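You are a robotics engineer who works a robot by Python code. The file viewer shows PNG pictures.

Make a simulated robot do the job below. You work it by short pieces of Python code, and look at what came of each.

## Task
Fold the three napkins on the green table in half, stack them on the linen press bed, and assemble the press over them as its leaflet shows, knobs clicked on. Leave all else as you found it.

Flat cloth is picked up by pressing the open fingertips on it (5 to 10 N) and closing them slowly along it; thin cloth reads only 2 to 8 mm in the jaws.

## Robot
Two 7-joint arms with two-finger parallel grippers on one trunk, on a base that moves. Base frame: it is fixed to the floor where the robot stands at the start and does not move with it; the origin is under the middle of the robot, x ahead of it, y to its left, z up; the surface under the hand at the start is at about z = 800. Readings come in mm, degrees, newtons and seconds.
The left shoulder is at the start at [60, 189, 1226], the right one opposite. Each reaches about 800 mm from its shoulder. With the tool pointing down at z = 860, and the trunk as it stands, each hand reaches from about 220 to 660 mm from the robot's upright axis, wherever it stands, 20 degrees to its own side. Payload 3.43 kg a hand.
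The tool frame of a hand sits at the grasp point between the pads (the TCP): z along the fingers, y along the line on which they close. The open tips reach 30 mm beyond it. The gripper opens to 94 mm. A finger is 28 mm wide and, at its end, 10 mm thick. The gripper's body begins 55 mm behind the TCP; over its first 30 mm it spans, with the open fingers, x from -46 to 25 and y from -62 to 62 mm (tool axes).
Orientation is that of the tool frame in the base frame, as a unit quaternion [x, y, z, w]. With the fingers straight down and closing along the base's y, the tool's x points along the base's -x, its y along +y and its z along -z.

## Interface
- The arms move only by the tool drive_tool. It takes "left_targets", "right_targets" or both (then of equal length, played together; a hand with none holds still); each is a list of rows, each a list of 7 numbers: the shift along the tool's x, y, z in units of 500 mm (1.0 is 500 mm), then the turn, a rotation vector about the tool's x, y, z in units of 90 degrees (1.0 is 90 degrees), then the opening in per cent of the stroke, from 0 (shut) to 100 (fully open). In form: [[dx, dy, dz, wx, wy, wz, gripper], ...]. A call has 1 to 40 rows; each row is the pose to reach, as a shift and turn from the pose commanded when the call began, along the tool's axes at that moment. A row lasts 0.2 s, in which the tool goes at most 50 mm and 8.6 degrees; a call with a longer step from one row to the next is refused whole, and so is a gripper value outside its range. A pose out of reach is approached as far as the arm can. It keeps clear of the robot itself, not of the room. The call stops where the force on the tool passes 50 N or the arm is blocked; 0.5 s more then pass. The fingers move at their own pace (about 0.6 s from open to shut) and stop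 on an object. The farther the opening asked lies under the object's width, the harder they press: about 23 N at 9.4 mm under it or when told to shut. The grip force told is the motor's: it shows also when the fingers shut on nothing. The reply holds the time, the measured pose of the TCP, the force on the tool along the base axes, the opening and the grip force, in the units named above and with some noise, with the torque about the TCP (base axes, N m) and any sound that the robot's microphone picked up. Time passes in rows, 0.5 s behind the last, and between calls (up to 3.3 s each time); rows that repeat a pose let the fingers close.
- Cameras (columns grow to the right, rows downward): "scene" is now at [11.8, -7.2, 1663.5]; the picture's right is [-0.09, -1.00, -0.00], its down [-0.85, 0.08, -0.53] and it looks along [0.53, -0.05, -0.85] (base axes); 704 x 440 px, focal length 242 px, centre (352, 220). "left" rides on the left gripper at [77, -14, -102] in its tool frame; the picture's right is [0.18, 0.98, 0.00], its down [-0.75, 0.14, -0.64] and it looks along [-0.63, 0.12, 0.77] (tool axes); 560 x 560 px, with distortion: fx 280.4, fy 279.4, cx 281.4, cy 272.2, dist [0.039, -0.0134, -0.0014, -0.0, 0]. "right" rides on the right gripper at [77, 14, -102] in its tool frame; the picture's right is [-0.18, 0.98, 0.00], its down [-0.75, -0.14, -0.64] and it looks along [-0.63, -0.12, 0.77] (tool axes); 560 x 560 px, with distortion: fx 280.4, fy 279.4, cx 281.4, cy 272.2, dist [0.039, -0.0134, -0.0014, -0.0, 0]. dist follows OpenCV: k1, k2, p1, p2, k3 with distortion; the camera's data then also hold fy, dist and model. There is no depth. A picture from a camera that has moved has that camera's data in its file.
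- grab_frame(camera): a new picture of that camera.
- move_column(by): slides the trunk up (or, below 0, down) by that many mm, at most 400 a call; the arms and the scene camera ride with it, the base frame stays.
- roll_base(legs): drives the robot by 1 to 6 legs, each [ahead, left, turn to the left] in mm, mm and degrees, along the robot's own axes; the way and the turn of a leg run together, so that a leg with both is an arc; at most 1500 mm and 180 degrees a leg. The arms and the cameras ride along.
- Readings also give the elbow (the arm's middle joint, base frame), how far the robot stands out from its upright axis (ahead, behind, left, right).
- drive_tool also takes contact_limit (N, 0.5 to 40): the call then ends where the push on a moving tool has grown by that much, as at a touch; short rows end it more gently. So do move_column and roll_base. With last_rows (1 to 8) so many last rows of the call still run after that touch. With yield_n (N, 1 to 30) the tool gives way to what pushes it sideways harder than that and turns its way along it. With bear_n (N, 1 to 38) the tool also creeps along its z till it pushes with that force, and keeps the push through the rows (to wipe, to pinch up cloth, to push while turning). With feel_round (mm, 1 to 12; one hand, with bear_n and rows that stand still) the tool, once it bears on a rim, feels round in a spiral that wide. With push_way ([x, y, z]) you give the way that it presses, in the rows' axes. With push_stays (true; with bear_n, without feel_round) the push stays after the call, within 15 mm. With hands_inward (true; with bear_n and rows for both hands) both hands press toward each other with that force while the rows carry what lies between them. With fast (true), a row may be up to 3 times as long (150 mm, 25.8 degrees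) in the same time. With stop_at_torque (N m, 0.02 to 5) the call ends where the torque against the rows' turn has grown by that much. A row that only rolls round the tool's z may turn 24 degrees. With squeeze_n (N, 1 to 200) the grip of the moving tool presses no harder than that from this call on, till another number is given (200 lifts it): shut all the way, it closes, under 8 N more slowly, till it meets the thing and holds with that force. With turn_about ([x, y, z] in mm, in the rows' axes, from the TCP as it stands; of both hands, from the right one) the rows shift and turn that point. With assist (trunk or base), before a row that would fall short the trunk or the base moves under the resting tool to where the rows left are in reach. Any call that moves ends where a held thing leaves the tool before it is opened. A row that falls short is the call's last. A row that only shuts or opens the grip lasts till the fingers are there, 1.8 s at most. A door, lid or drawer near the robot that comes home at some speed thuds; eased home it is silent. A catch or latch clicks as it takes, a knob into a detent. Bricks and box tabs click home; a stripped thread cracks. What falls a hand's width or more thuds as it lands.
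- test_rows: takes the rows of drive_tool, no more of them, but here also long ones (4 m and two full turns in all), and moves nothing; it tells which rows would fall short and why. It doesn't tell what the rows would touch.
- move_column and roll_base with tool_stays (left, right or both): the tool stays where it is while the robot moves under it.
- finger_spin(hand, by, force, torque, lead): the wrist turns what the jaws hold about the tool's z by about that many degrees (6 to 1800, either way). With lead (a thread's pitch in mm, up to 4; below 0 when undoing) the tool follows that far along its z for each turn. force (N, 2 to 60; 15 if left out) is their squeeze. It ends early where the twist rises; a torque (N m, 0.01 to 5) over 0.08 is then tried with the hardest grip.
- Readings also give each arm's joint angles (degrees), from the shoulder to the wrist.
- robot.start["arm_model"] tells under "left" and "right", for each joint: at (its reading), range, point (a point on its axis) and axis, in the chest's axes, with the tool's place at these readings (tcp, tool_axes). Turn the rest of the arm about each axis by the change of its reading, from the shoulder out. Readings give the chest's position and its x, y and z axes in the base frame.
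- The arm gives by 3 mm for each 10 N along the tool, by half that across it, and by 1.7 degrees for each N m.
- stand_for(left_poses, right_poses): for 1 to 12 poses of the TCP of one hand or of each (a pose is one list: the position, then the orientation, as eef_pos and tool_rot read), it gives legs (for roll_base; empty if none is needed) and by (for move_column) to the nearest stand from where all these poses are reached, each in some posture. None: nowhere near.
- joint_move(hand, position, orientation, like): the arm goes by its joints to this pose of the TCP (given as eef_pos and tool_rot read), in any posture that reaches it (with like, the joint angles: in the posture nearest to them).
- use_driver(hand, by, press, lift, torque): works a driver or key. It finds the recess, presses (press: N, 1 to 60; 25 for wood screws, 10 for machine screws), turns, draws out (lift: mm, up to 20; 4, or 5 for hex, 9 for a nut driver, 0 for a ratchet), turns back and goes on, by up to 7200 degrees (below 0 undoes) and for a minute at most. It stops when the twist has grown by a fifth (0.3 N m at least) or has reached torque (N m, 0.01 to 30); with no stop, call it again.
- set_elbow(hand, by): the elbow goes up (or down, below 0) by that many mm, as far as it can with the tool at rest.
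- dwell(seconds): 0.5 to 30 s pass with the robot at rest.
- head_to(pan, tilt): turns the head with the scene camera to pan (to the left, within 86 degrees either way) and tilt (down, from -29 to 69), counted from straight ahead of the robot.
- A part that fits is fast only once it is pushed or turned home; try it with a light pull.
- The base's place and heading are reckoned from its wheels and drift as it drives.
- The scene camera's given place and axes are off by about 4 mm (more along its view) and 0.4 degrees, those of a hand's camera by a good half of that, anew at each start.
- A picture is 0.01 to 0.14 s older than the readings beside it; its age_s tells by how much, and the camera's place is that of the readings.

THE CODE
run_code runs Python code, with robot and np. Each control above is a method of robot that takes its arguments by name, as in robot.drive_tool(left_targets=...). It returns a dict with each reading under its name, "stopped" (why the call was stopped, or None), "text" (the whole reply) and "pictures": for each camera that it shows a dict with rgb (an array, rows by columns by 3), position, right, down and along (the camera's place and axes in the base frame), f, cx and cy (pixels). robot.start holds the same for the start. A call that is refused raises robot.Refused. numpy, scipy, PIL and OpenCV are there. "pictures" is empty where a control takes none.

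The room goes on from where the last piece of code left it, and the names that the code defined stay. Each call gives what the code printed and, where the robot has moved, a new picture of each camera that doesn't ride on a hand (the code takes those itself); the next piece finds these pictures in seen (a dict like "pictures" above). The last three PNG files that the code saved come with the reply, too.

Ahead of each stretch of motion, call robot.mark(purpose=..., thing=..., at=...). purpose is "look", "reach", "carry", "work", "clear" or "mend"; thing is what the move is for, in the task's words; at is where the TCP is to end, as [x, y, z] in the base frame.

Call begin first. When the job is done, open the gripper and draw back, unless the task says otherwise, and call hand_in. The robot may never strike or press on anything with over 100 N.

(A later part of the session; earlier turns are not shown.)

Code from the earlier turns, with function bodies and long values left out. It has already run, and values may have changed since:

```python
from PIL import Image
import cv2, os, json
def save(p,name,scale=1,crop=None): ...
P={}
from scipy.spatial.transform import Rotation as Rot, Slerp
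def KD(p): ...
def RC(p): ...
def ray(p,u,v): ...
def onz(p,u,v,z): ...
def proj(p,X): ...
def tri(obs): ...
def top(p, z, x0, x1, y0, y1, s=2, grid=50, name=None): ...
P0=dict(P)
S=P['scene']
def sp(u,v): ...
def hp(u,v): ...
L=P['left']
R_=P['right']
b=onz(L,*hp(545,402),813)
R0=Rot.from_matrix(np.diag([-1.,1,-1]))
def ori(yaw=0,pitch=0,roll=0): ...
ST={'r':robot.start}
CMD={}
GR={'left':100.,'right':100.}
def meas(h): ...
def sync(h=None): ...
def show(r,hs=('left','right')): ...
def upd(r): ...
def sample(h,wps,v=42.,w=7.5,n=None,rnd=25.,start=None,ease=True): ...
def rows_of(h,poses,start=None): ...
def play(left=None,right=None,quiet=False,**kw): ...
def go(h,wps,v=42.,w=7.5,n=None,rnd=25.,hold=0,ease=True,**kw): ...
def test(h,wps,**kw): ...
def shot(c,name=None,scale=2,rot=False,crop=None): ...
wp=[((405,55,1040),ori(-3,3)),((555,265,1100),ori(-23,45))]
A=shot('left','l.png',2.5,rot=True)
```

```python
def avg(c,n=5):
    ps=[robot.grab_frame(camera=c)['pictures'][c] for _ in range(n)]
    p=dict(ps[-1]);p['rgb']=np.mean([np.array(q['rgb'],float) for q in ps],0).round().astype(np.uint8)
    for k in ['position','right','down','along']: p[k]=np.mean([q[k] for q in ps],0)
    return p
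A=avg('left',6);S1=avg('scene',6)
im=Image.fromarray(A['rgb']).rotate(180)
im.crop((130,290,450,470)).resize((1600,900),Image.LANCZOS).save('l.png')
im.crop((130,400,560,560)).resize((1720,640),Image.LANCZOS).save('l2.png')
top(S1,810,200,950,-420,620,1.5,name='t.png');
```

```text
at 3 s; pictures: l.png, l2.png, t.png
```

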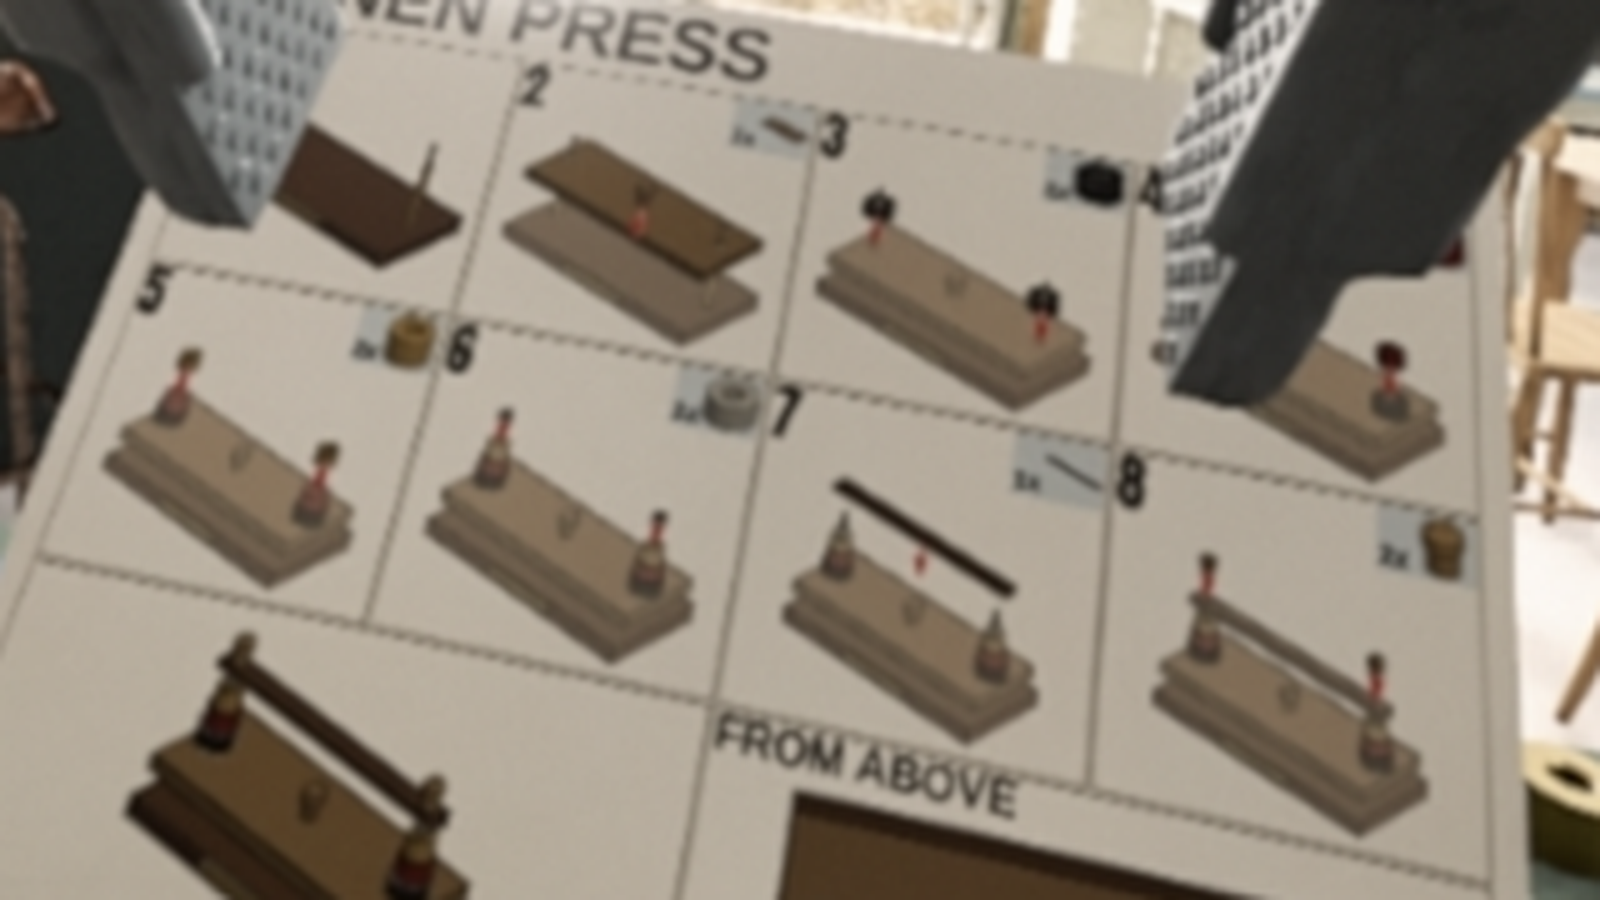

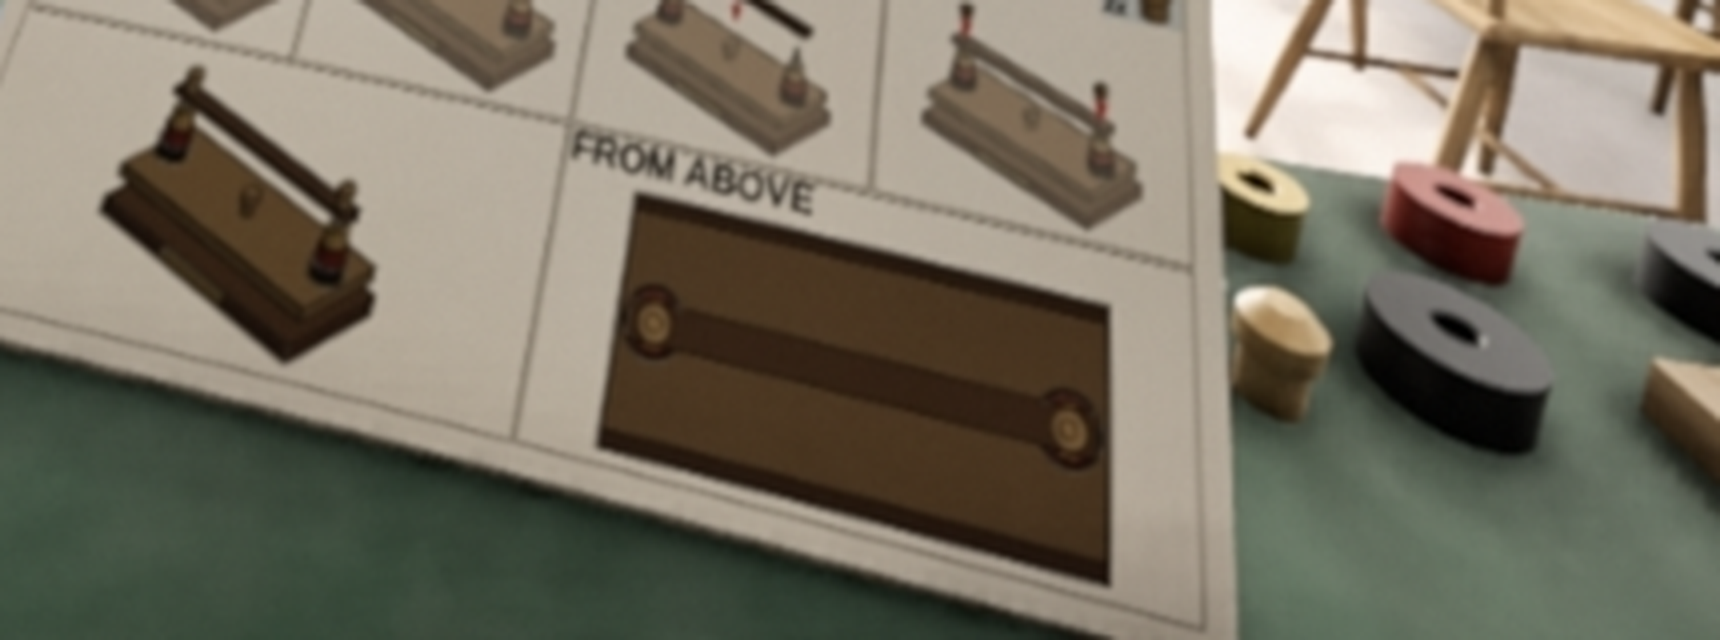

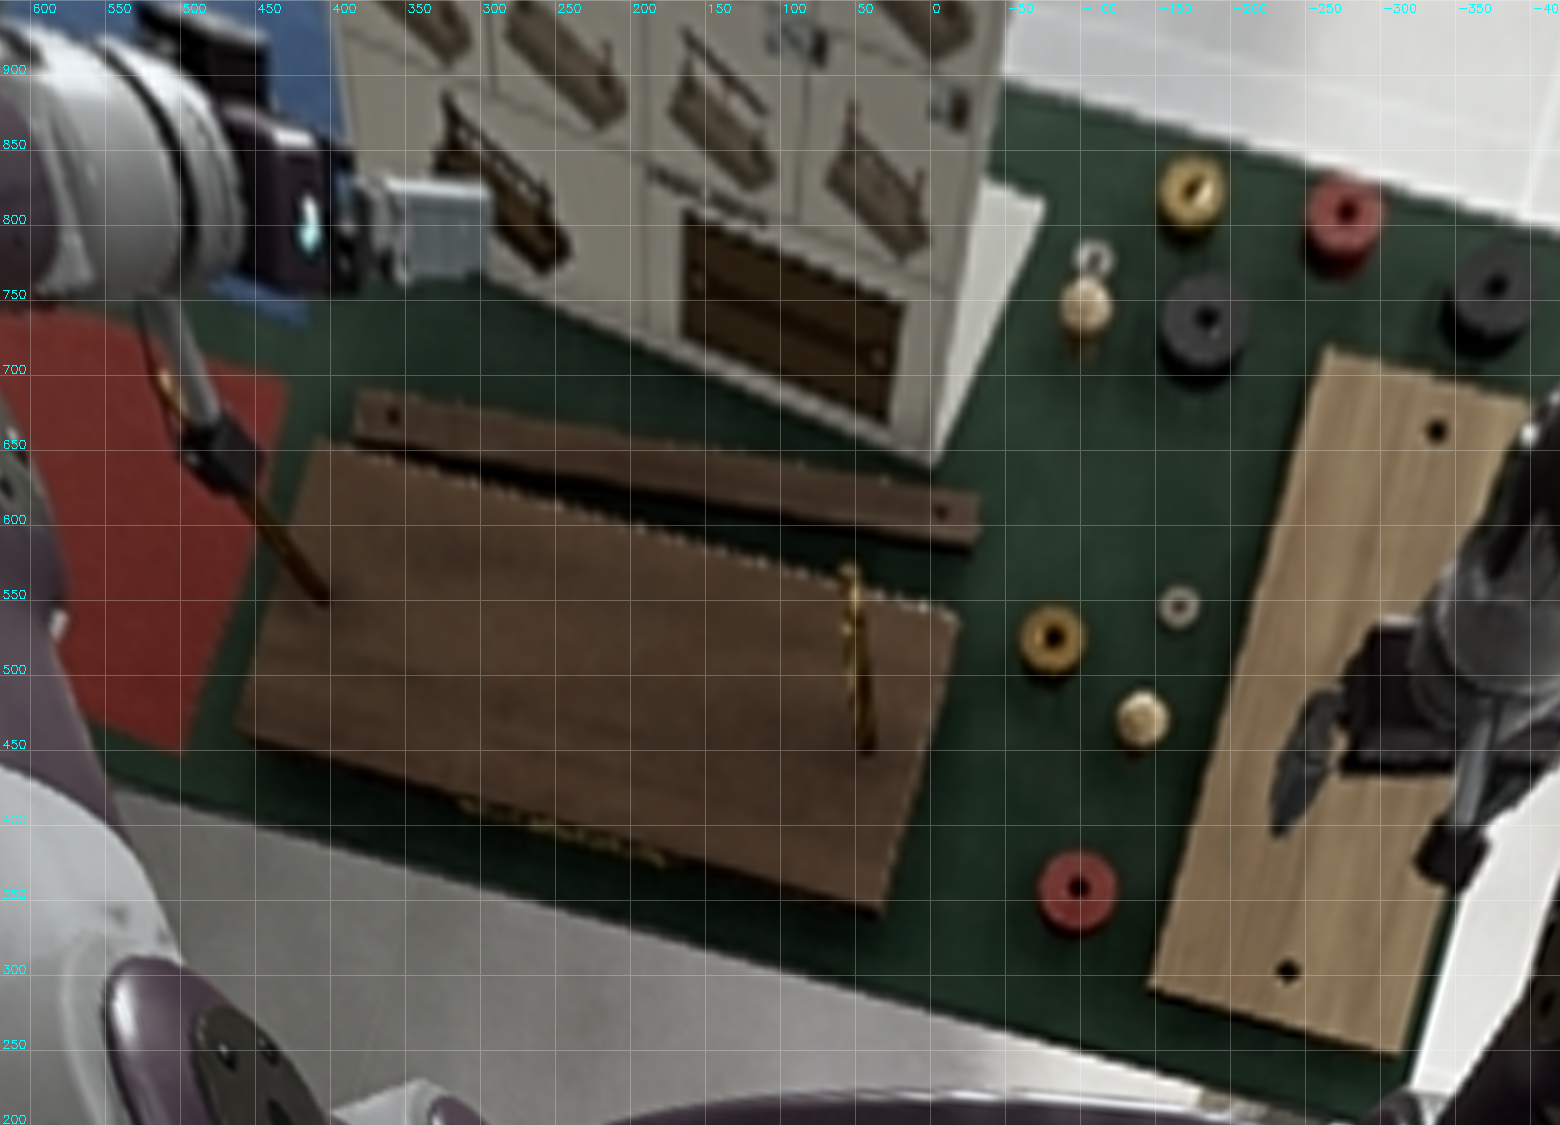

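```python
YT=-15.3
ew=np.array([np.cos(np.radians(YT)),np.sin(np.radians(YT)),0]);eu=np.array([-ew[1],ew[0],0]);ez=np.array([0,0,1.])
def W(w,u,z): return ew*w+eu*u+ez*z
def toT(p): p=np.array(p,float);return np.array([p@ew,p@eu,p[2]])
ZT=787
for n,pts in dict(yellow=[(105,551),(286,366),(478,404),(322,603)],red=[(369,604),(508,404),(722,436),(608,646)],blue=[(528,379),(628,228),(737,408)],table=[(70,576),(418,186),(1500,326)]).items():
    print(n,[toT(onz(S,*sp(*q),ZT)) for q in pts])
for n,q,z in [('rodR',(1082,606),813),('rodL',(724,548),813),('red1',(1234,681),811),('yel1',(1198,532),811),('wh1',(1276,509),800),('knob1',(1263,573),825),('knob2',(1197,366),825),('wh2',(1199,346),800),('yel2',(1249,314),811),('blk1',(1267,369),811),('red2',(1337,317),811),('blk2',(1428,344),811),('holeN',(1393,725),805),('holeF',(1413,410),805),('barL',(784,447),805),('barR',(1121,471),805),('leafR',(1112,450),787)]:
    print(n,toT(onz(S,*sp(*q),z)))
def pose(p,R): return list(map(float,np.r_[p,R.as_quat()]))
def sf(l=None,r=None):
    a={}
    if l:a['left_poses']=[pose(*q) for q in l]
    if r:a['right_poses']=[pose(*q) for q in r]
    x=robot.stand_for(**a); print(x['text'] if isinstance(x,dict) and 'text' in x else x); return x
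sf(r=[(W(845,-48,825),ori(YT))])
sf(r=[(W(818,-156,825),ori(YT))])
sf(l=[(W(735,853,817),ori(YT-90))],r=[(W(735,643,817),ori(YT-90))])
print(ST['r']['stands out'])
```

```text
yellow [array([ 316.2, 1184.3,  787. ]), array([ 577.7, 1162.8,  787. ]), array([565.2, 907. , 787. ]), array([301.4, 921.9, 787. ])]
red [array([308.8, 874.2, 787. ]), array([571.4, 872.9, 787. ]), array([571.7, 610.5, 787. ]), array([308.5, 613.5, 787. ])]
blue [array([609.9, 869.7, 787. ]), array([870.6, 874.5, 787. ]), array([612.5, 610.3, 787. ])]
table [array([ 283.6, 1197.5,  787. ]), array([ 897.4, 1194.7,  787. ]), array([ 896.6, -254.1,  787. ])]
rodR [421.9 157.4 813. ]
rodL [421.8 531.  813. ]
red1 [371.2  -0.7 811. ]
yel1 [527.1  59.2 811. ]
wh1 [576.4 -16.7 800. ]
knob1 [483.2 -12.7 825. ]
knob2 [735.7  94.9 825. ]
wh2 [788.2 100.5 800. ]
yel2 [839.1  48.5 811. ]
blk1 [757.5  16.5 811. ]
red2 [852.8 -55.7 811. ]
blk2 [ 828.7 -164.3  811. ]
holeN [ 356.7 -151.5  805. ]
holeF [ 731.9 -152.6  805. ]
barL [558.1 524.6 805. ]
barR [592.  153.9 805. ]
leafR [630.4 173.  787. ]
legs: [[300.0, 75.0, 0.0], [0.0, 0.0, 15.0]]
by: 0.0
legs: [[300.0, 0.0, 0.0]]
by: 0.0
legs: [[450.0, 450.0, 0.0]]
by: 0.0
[610.0, 230.0, 370.0, 300.0]
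at 3 s; pictures: scene
```

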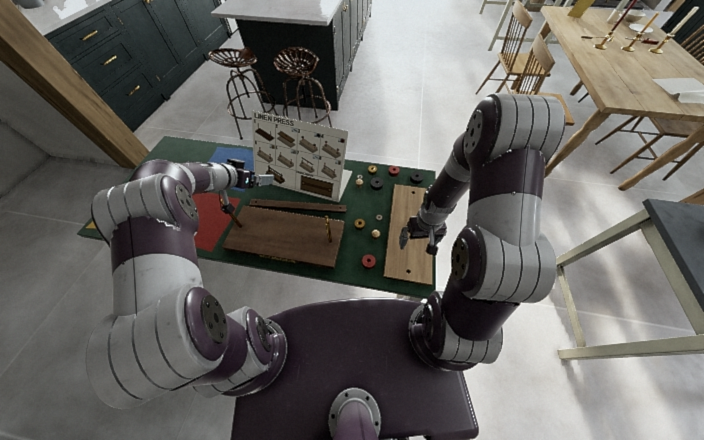

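```python
o,d=ray(S1,*sp(1067,505));rb=onz(S1,*sp(1082,606),813)
t=np.linalg.norm((rb-o)[:2])/np.linalg.norm(d[:2]);print('rod top',o+d*t,rb)
save(S1,'s.png',20,(315,208,345,248))
wl=[((440,199,1062),ori(-93.5),64)]
wr=[((350,-225,1045),ori(-15),92),((440,-11,1062),ori(-93.5),64)]
pl=sample('left',wl,n=15);pr=sample('right',wr,n=15)
print(robot.test_rows(left_targets=rows_of('left',pl),right_targets=rows_of('right',pr))['text'])
```

```text
rod top [448.6  39.5 995.4] [448.4  41.1 813. ]
every row is in reach
at 3 s; pictures: scene, s.png
```

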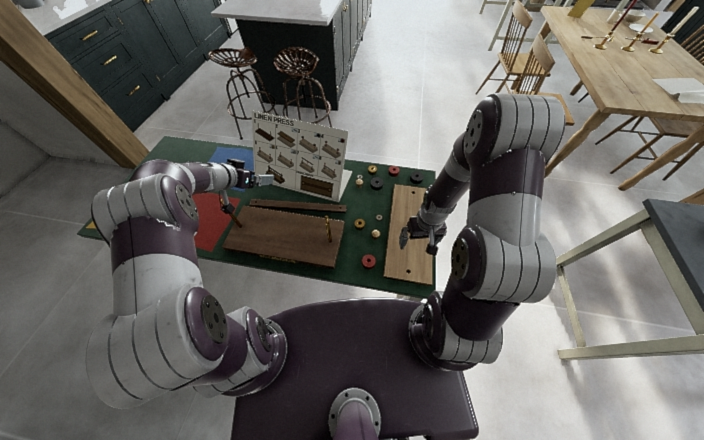

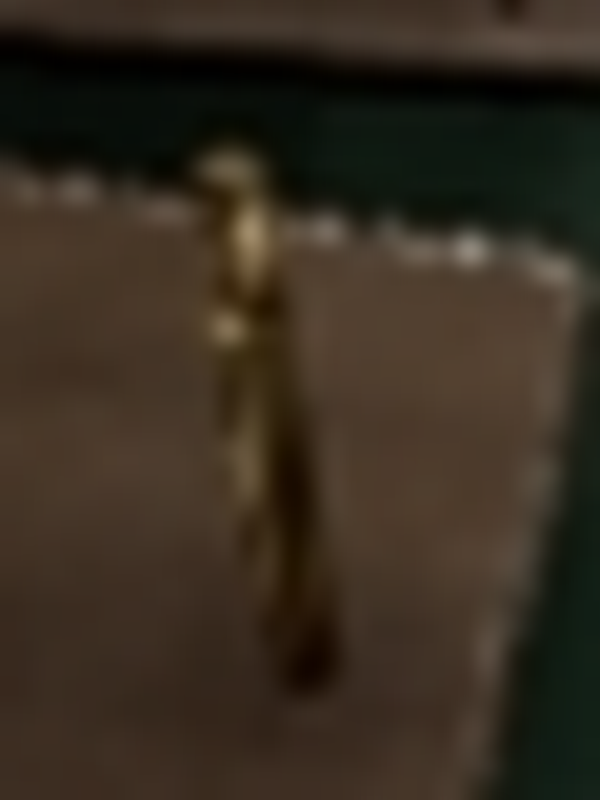

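```python
def base():
    return np.array(ST['r']['robot x, y, heading'],float)
def leg_to(x,y,th,frm=None):
    b=base() if frm is None else frm
    a=np.radians(b[2]);d=np.array([x-b[0],y-b[1]])
    d=np.array([[np.cos(a),np.sin(a)],[-np.sin(a),np.cos(a)]])@d
    t=np.radians(th-b[2])
    if abs(t)>1e-4:
        V=np.array([[np.sin(t),-(1-np.cos(t))],[1-np.cos(t),np.sin(t)]])/t
        d=np.linalg.solve(V,d)
    return [float(d[0]),float(d[1]),float(np.degrees(t))]
def roll(stands,**kw):
    legs=[];f=base()
    for s in stands:
        p=W(s[0],s[1],0);th=YT+(s[2] if len(s)>2 else 0)
        legs.append(leg_to(p[0],p[1],th,f));f=np.array([p[0],p[1],th])
    r=upd(robot.roll_base(legs=legs,**kw));sync();show(r)
    b=base();print('base T',toT([b[0],b[1],0]),b[2]-YT,'out',r['stands out'],'chest',r['chest position'])
    return r
robot.mark(purpose='reach',thing='yellow napkin',at=W(440,1044,1062).tolist())
play(pl,pr)
B1={c:avg(c,3) for c in ['left','right']}
save(B1['right'],'r0.png',2)
roll([(-10,950)])
B2={c:avg(c,3) for c in ['scene','left','right']}
save(B2['left'],'l.png',2);save(B2['right'],'r.png',2)
```

```text
t 7.3 stopped: None
  left [ 439.   200.3 1061.9] ypr [-93.5   0.1   0.1] F [0.0, 0.1, 0.2] T [-0.01, 0.0, 0.0] w 61.1 g 0.0 q [2, 1, 60, 73, 0, 46, -95]
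  right [ 439.5  -10.6 1063.2] ypr [-93.7   0.1  -0.1] F [0.1, -0.3, 0.0] T [0.03, 0.0, -0.01] w 59.8 g 0.0 q [-25, 31, 12, 96, 0, 40, 119]
  | left joints allow a turn about the tool's z of: [70.0, -260.0]
  | right joints allow a turn about the tool's z of: [50.0, -290.0]
t 12.4 stopped: None
  left [ 708.7 1000.1 1062. ] ypr [-108.     0.1    0.1] F [0.0, 0.3, 0.0] T [-0.04, 0.0, 0.0] w 61.1 g 0.1 q [2, 1, 60, 73, 0, 46, -95]
  right [ 655.7  795.9 1062.9] ypr [-108.2    0.1   -0.1] F [-0.1, -0.1, 0.1] T [0.0, -0.02, 0.0] w 59.8 g 0.1 q [-25, 31, 12, 96, 0, 40, 119]
base T [-16.3 950.2   0. ] 0.8000000000000007 out [490.0, 240.0, 300.0, 280.0] chest [235.4, 916.4, 1225.8]
at 12 s; pictures: scene, r0.png, l.png, r.png
```

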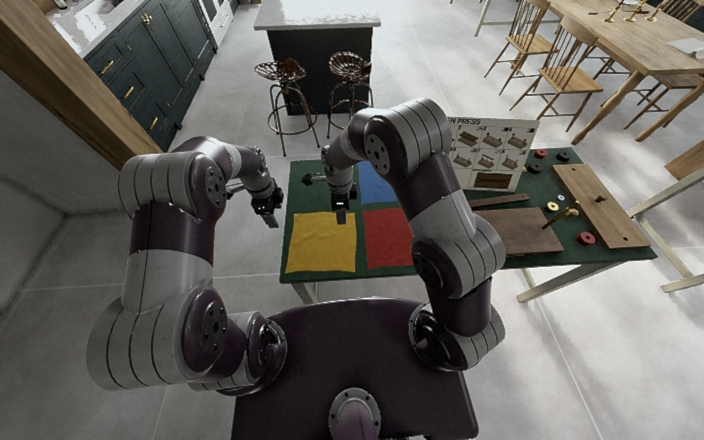

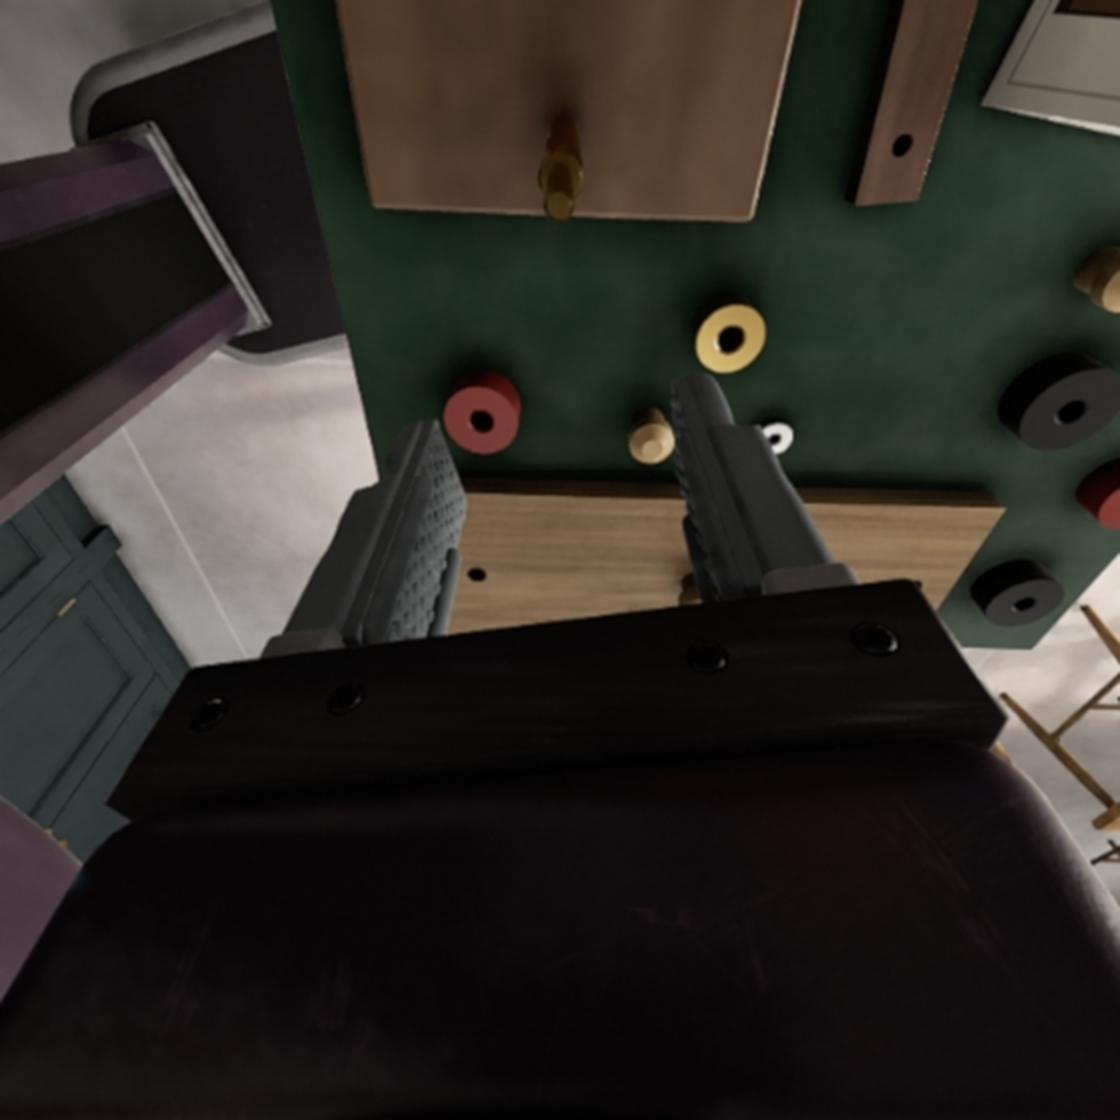

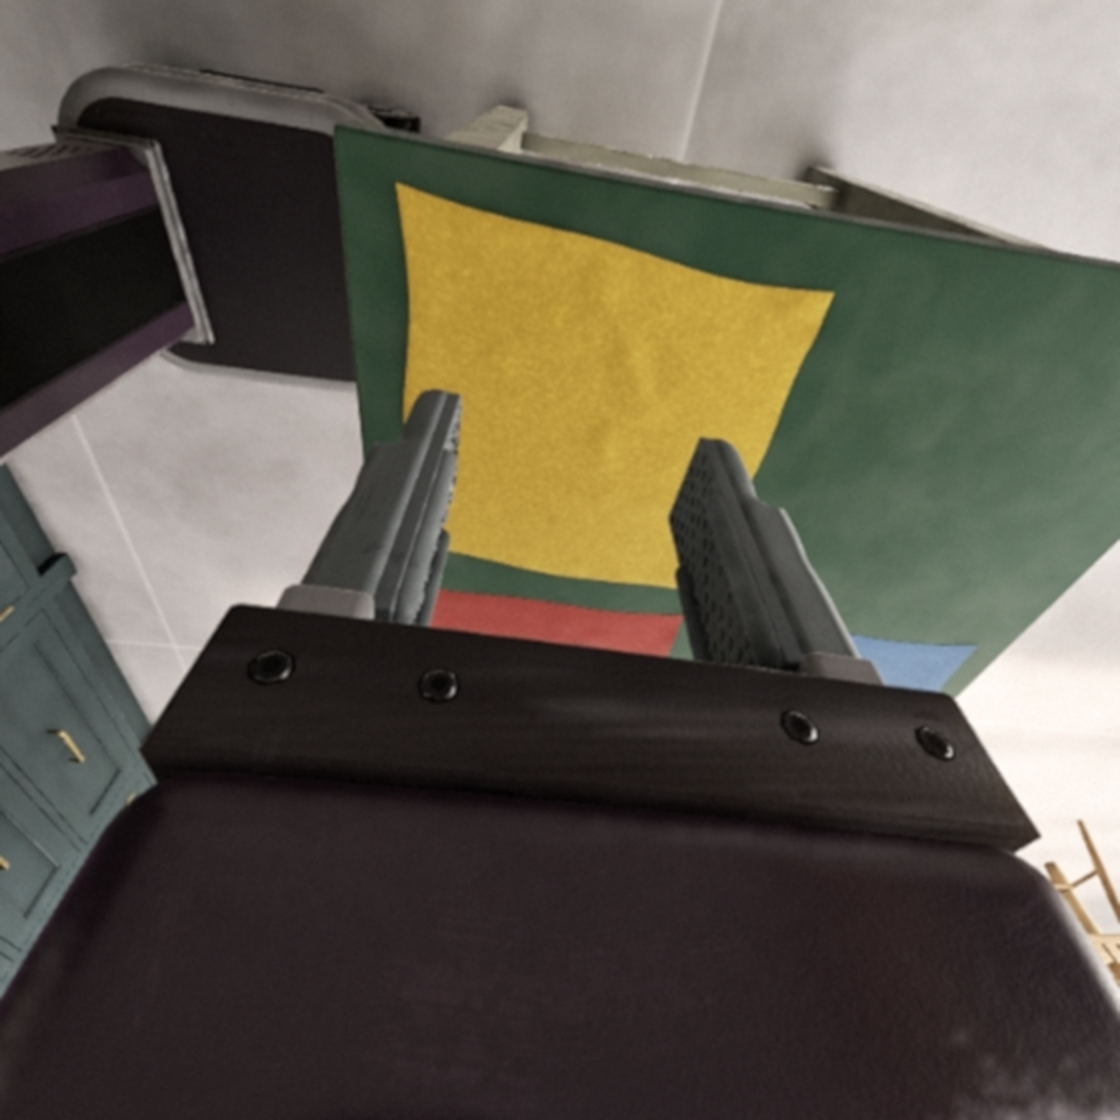

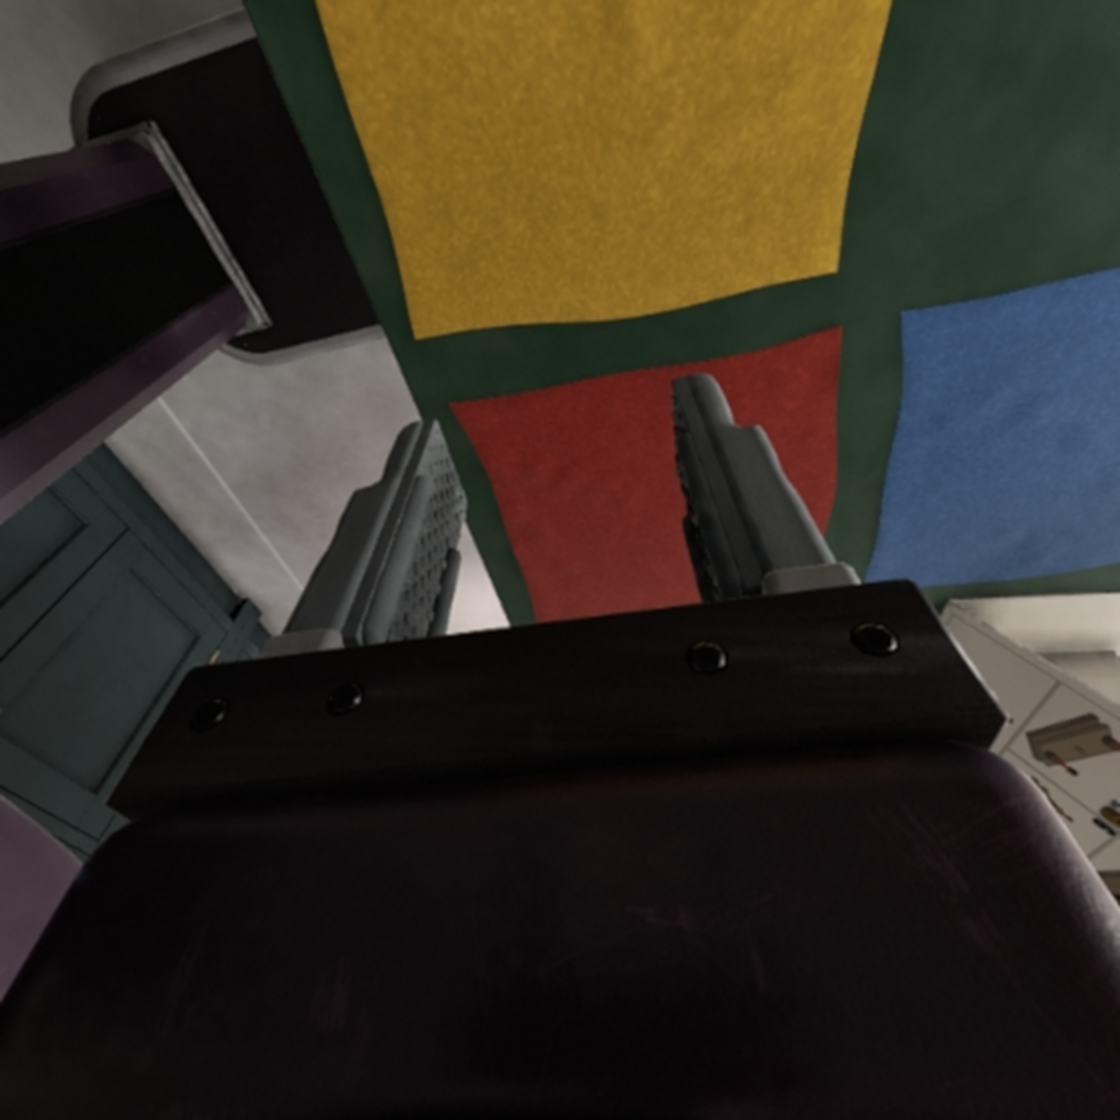

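```python
def topT(p,z,w0,w1,u0,u1,s=2,grid=50,name=None,gain=1.):
    H=int((w1-w0)*s);Wd=int((u1-u0)*s)
    ws=w1-(np.arange(H)+.5)/s; us=u1-(np.arange(Wd)+.5)/s
    A_,B_=np.meshgrid(ws,us,indexing='ij')
    X=A_.ravel()[:,None]*ew+B_.ravel()[:,None]*eu+z*ez
    uv=proj(p,X).reshape(H,Wd,2).astype(np.float32)
    im=cv2.remap(np.array(p['rgb']).astype(np.uint8),uv[...,0],uv[...,1],cv2.INTER_CUBIC)
    if gain!=1: im=np.clip(im*gain,0,255).astype(np.uint8)
    if grid:
        ov=im.copy()
        G1=range(int(np.ceil(w0/grid))*grid,int(w1)+1,grid);G2=range(int(np.ceil(u0/grid))*grid,int(u1)+1,grid)
        for x in G1: r=int((w1-x)*s);cv2.line(ov,(0,r),(Wd,r),(255,255,255),1)
        for y in G2: c=int((u1-y)*s);cv2.line(ov,(c,0),(c,H),(255,255,255),1)
        im=cv2.addWeighted(im,.75,ov,.25,0)
        for x in G1: r=int((w1-x)*s);cv2.putText(im,str(x),(2,r-2),0,.4,(0,255,255),1)
        for y in G2: c=int((u1-y)*s);cv2.putText(im,str(y),(c+2,12),0,.4,(0,255,255),1)
    if name: Image.fromarray(im).save(name)
    return im
def cat(ims,name): Image.fromarray(np.concatenate(ims,1)).save(name)
Sx,Lx,Rx=B2['scene'],B2['left'],B2['right']
for n,ob in dict(yNL=[(Lx,*hp(397,183)),(Sx,285.3,272.3)],yFL=[(Lx,*hp(834,292)),(Sx,293.5,213)],yNR=[(Rx,*hp(415,339)),(Sx,356,271.5)],yFR=[(Rx,*hp(838,271)),(Sx,356,211.5)],bFL=[(Lx,*hp(977,645)),(Sx,359,163)]).items():
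    X,e=tri(ob);print(n,toT(X),e)
# things near the start, one base position
R1=B1['right']
for n,ob in dict(red=[(P0['left'],*hp(160,52)),(P0['right'],*hp(889,262)),(R1,*hp(482,421))],white=[(P0['left'],*hp(128,495)),(P0['right'],*hp(721,571)),(R1,*hp(774,438))],hole=[(P0['right'],*hp(564,192)),(R1,*hp(477,574))],bedFR=[(P0['left'],*hp(409,533)),(P0['right'],*hp(972,540)),(R1,*hp(753,219))],bedNR=[(P0['left'],*hp(583,108)),(R1,*hp(373,206))],rodtop=[(R1,*hp(559,205)),(S1,*sp(1067,505))],yel=[(R1,*hp(731,339)),(S1,*sp(1198,532))],leaf=[(R1,*hp(983,105)),(S1,*sp(1112,450))]).items():
    X,e=tri(ob);print(n,toT(X),e)
cat([topT(q,787,260,640,860,1220,1.5) for q in (Sx,Lx,Rx)],'t.png')
```

```text
yNL [ 324.7 1166.6  789.1] [0.9, 0.9]
yFL [ 588.9 1147.3  794.8] [1.2, 1.2]
yNR [310.8 902.6 779.8] [2.1, 2.1]
yFR [589.4 877.5 771.9] [0.9, 0.9]
bFL [881.4 839.1 785. ] [7.1, 7.1]
red [371.7   1.9 813.5] [3.6, 1.8, 2.4]
white [583.5 -16.5 800.4] [2.1, 1.0, 1.8]
hole [ 357.  -149.7  808.9] [0.5, 0.5]
bedFR [527.6 127.6 819. ] [4.7, 0.8, 4.2]
bedNR [322.6 130.  816.3] [5.2, 5.2]
rodtop [424.9 156.9 991.7] [0.5, 0.5]
yel [530.8  58.4 809.5] [2.9, 2.9]
leaf [641.4 172.6 781.5] [6.5, 6.5]
at 12 s; pictures: t.png
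```

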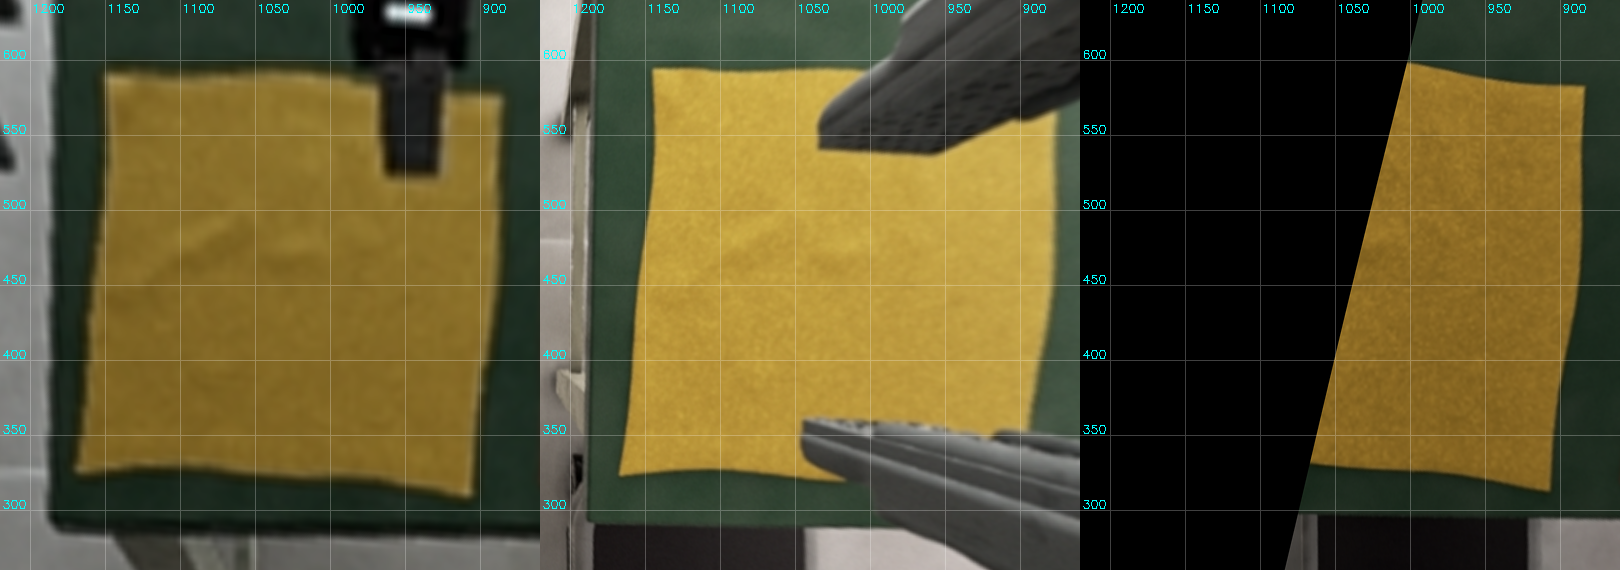

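```python
def go2(wl,wr,v=42.,w=7.5,n=None,hold=0,rnd=25.,ease=True,check=False,**kw):
    if n is None: n=max(len(sample('left',wl,v,w,ease=ease)),len(sample('right',wr,v,w,ease=ease)))
    pl=sample('left',wl,v,w,n,rnd,ease=ease);pr=sample('right',wr,v,w,n,rnd,ease=ease)
    if check:
        print(n,robot.test_rows(left_targets=rows_of('left',pl),right_targets=rows_of('right',pr))['text']);return
    return play(pl+[pl[-1]]*hold,pr+[pr[-1]]*hold,**kw)
Ry=ori(YT-93.3)
robot.mark(purpose='reach',thing='yellow napkin',at=W(458.5,1128,838).tolist())
go2([(W(458.5,1128,838),Ry)],[(W(449,916,838),Ry)])
C={c:avg(c,2) for c in ['left','right']}
save(C['left'],'l.png',1.5);save(C['right'],'r.png',1.5)
cat([topT(C['left'],795,300,620,1000,1220,2),topT(C['right'],795,300,620,830,1050,2)],'t.png')
```

```text
t 14.9 stopped: None
  left [740.3 967.  838. ] ypr [-108.6    0.2    0.1] F [-0.2, 0.1, 0.0] T [-0.02, -0.02, 0.0] w 61.1 g 0.0 q [-2, 45, 58, 48, 0, 28, -92]
  right [674.5 765.9 838.5] ypr [-108.6    0.2   -0.1] F [-0.3, 0.3, -0.1] T [-0.06, -0.04, 0.01] w 59.8 g 0.1 q [-21, 63, 20, 77, -1, 21, 116]
  | left joints allow a turn about the tool's z of: [80.0, -260.0]
  | right joints allow a turn about the tool's z of: [50.0, -280.0]
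at 15 s; pictures: scene, l.png, r.png, t.png
```

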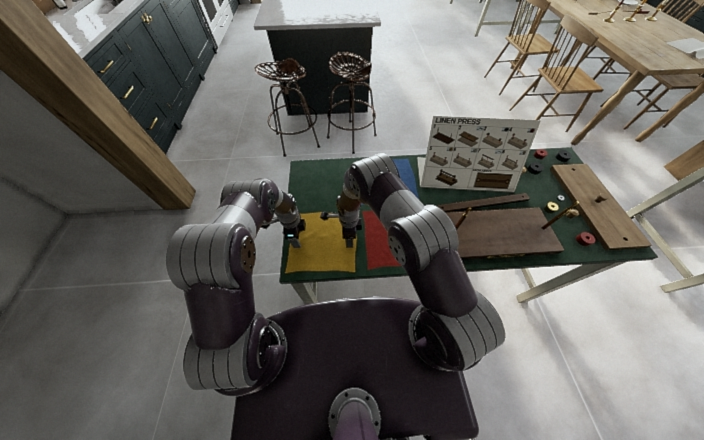

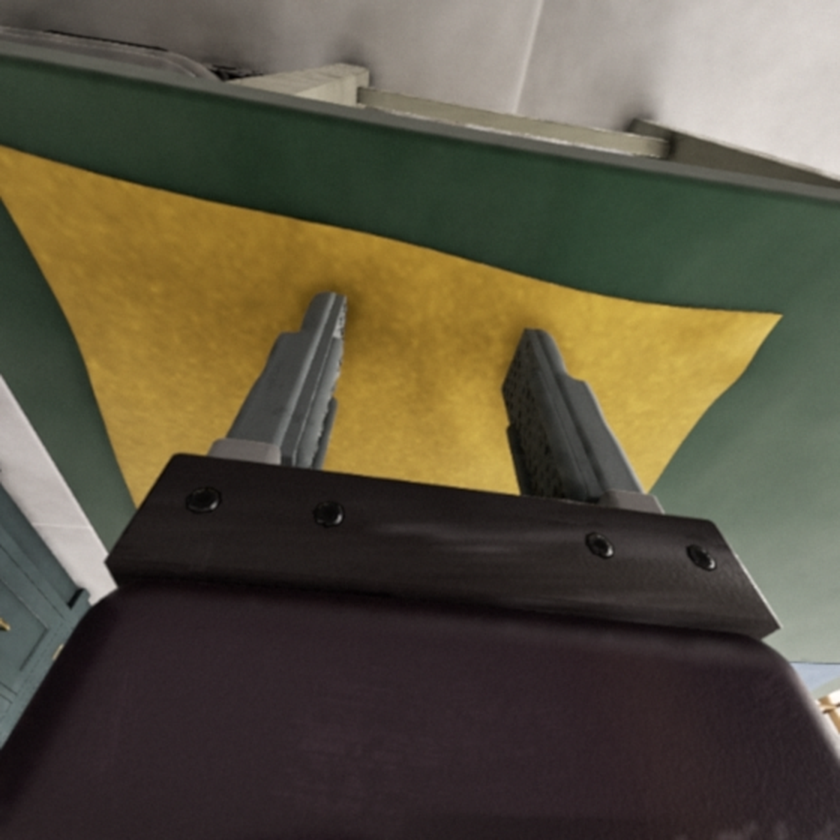

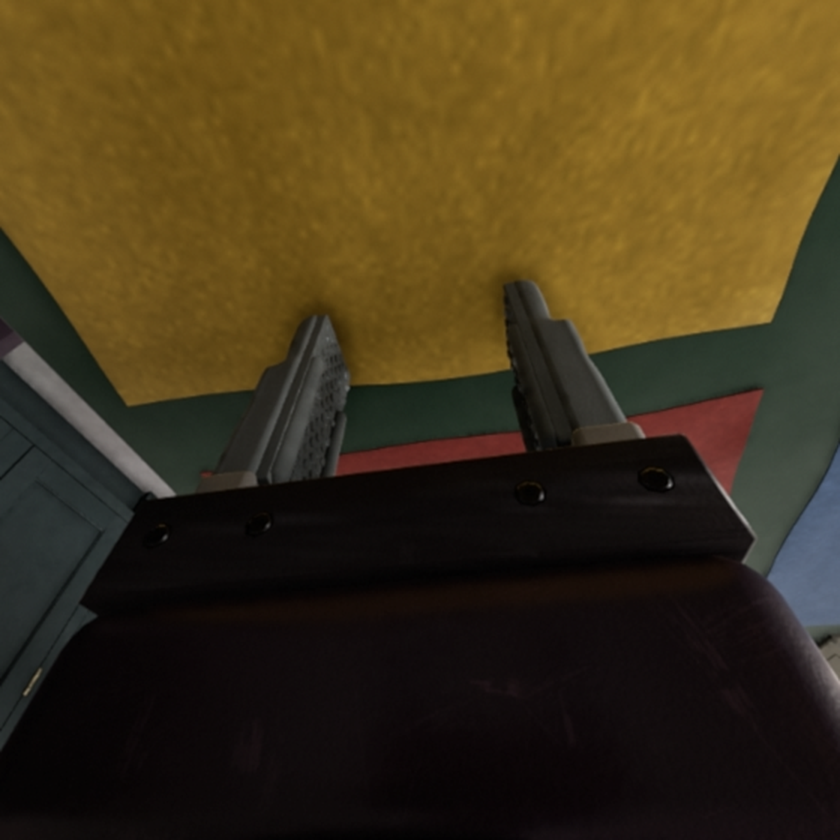

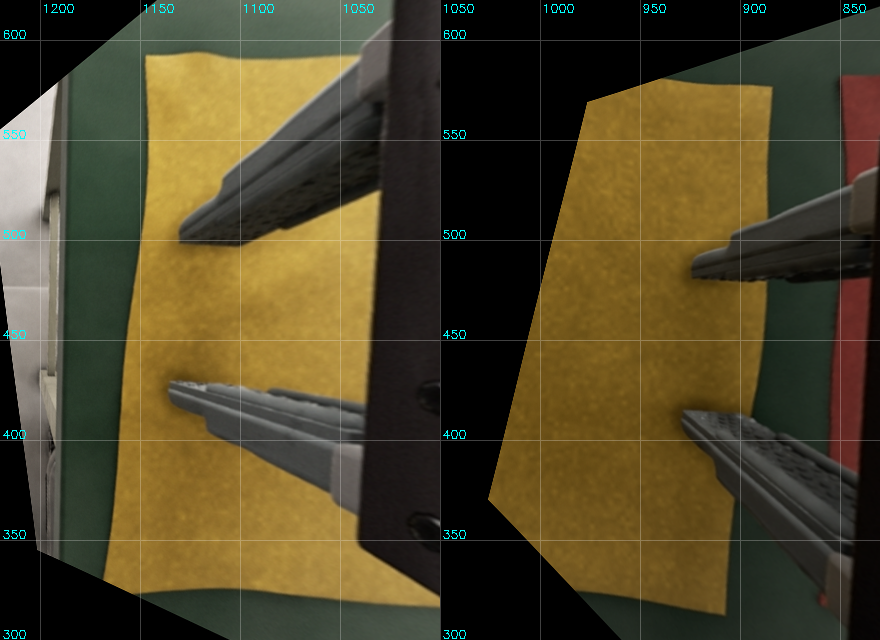

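```python
def pinch(dl,dr,nh=7,force=7):
    out={}
    g0=GR['left']
    gs=[g0]*nh+list(np.linspace(g0,16,10)[1:])+[0,0,0]
    for h,d in (('left',dl),('right',dr)):
        p,R=CMD[h];out[h]=[(p+d,R,float(g)) for g in gs]
    return play(out['left'],out['right'],bear_n=force)
robot.mark(purpose='work',thing='yellow napkin',at=W(455,1128,825).tolist())
pinch(W(-3.5,0,0),W(-2.5,0,0))
C={c:avg(c,2) for c in ['left','right']}
save(C['left'],'l.png',1.5);save(C['right'],'r.png',1.5)
shot('scene','s.png',8,crop=(260,180,400,290));
```

```text
t 21.1 stopped: None
  left [737.6 967.7 830. ] ypr [-108.7   -0.2   -0. ] F [-1.2, -0.7, 7.7] T [0.0, -0.01, 0.04] w 2.6 g 22.5 q [-2, 47, 58, 48, 0, 27, -92]
  right [673.3 766.9 829.9] ypr [-108.6   -0.1    0.3] F [0.5, 0.5, 6.7] T [-0.05, -0.07, 0.01] w 2.6 g 22.7 q [-21, 64, 20, 76, 0, 20, 115]
  | left joints allow a turn about the tool's z of: [80.0, -260.0]
  | right joints allow a turn about the tool's z of: [50.0, -280.0]
at 21 s; pictures: scene, l.png, r.png, s.png
```

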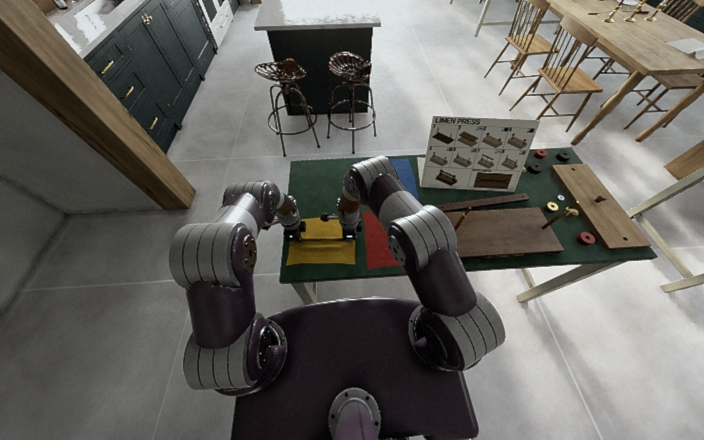

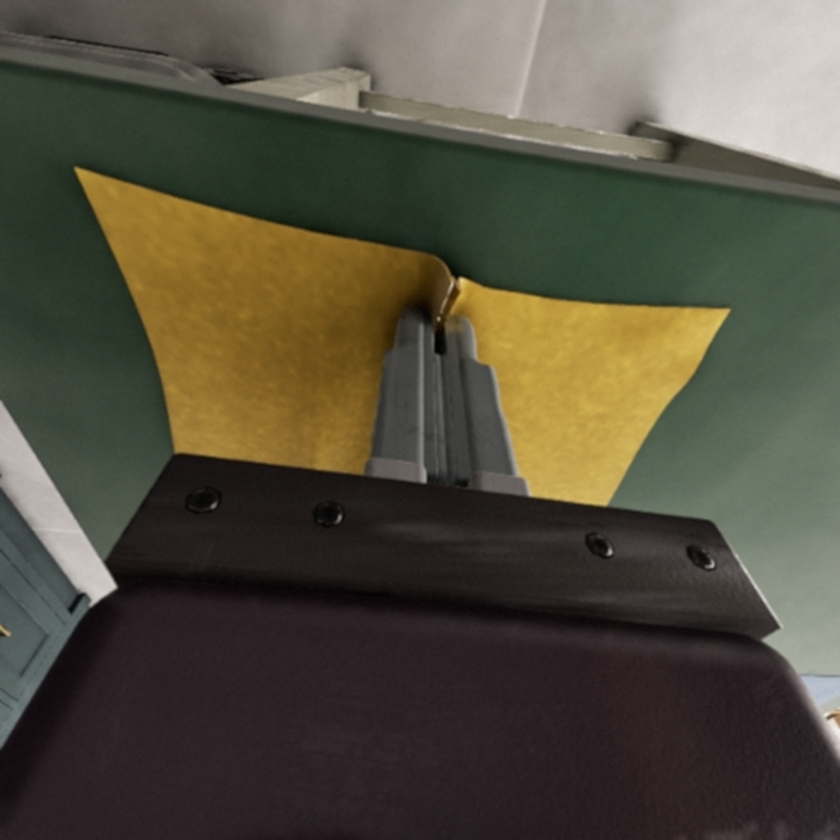

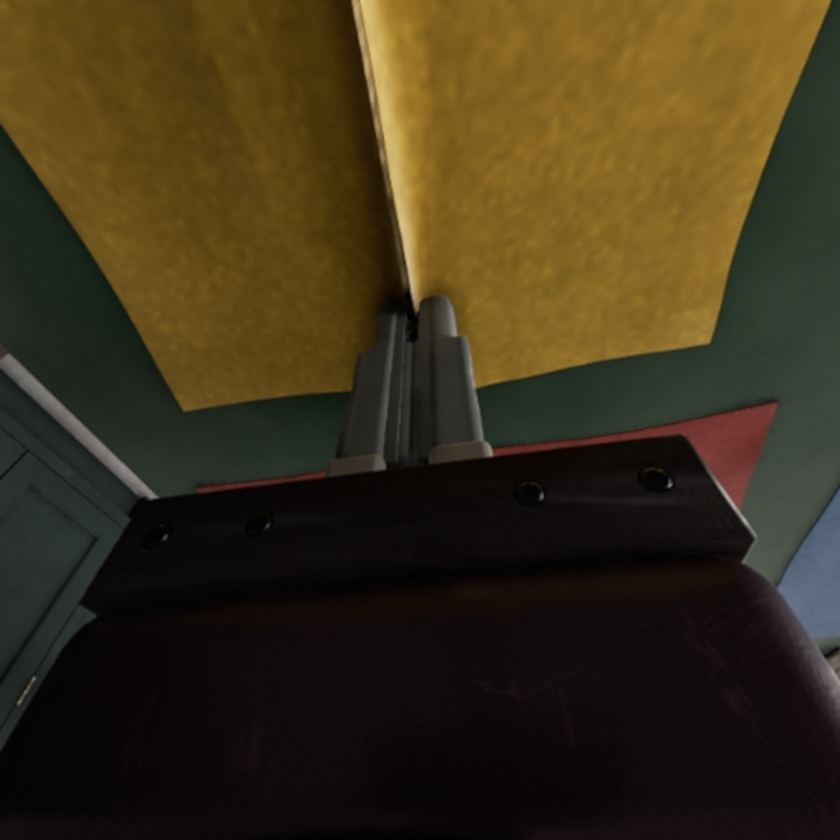

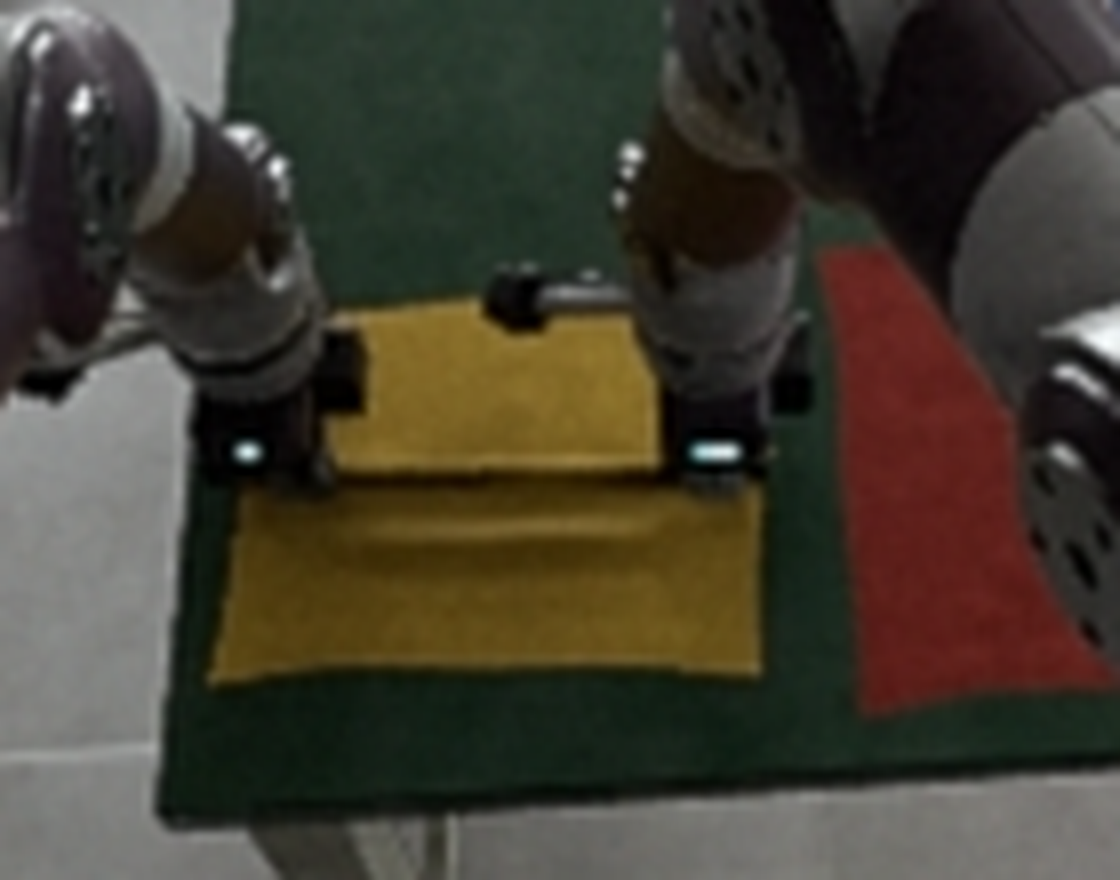

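```python
cat([topT(C['left'],798,300,620,1000,1220,2.5),topT(C['right'],798,300,620,830,1050,2.5)],'t.png')
print(toT(CMD['left'][0]),toT(CMD['right'][0]))
def lean(a,yaw=0): return Rot.from_rotvec(-eu*np.radians(a))*ori(YT-90+yaw)
def tip(w,u,z,a,yaw=0,g=None):
    R=lean(a,yaw); return (W(w,u,z)-30*R.apply([0,0,1.]),R,g)
print(lean(40).apply([0,0,1.])@ew)
# carry pose relative to the robot: tips 500 ahead, over the rods
for uc in (1022,900):
  go2([tip(455,1128,900,3,-3),tip(490,uc+106,1125,35)],[tip(446,916,900,3,-3),tip(490,uc-106,1125,35)],check=True)
```

```text
[ 456.1 1128.   830. ] [447.1 917.4 829.9]
0.6427876096865394
9 every row is in reach
10 every row is in reach
at 21 s; pictures: scene, t.png
```

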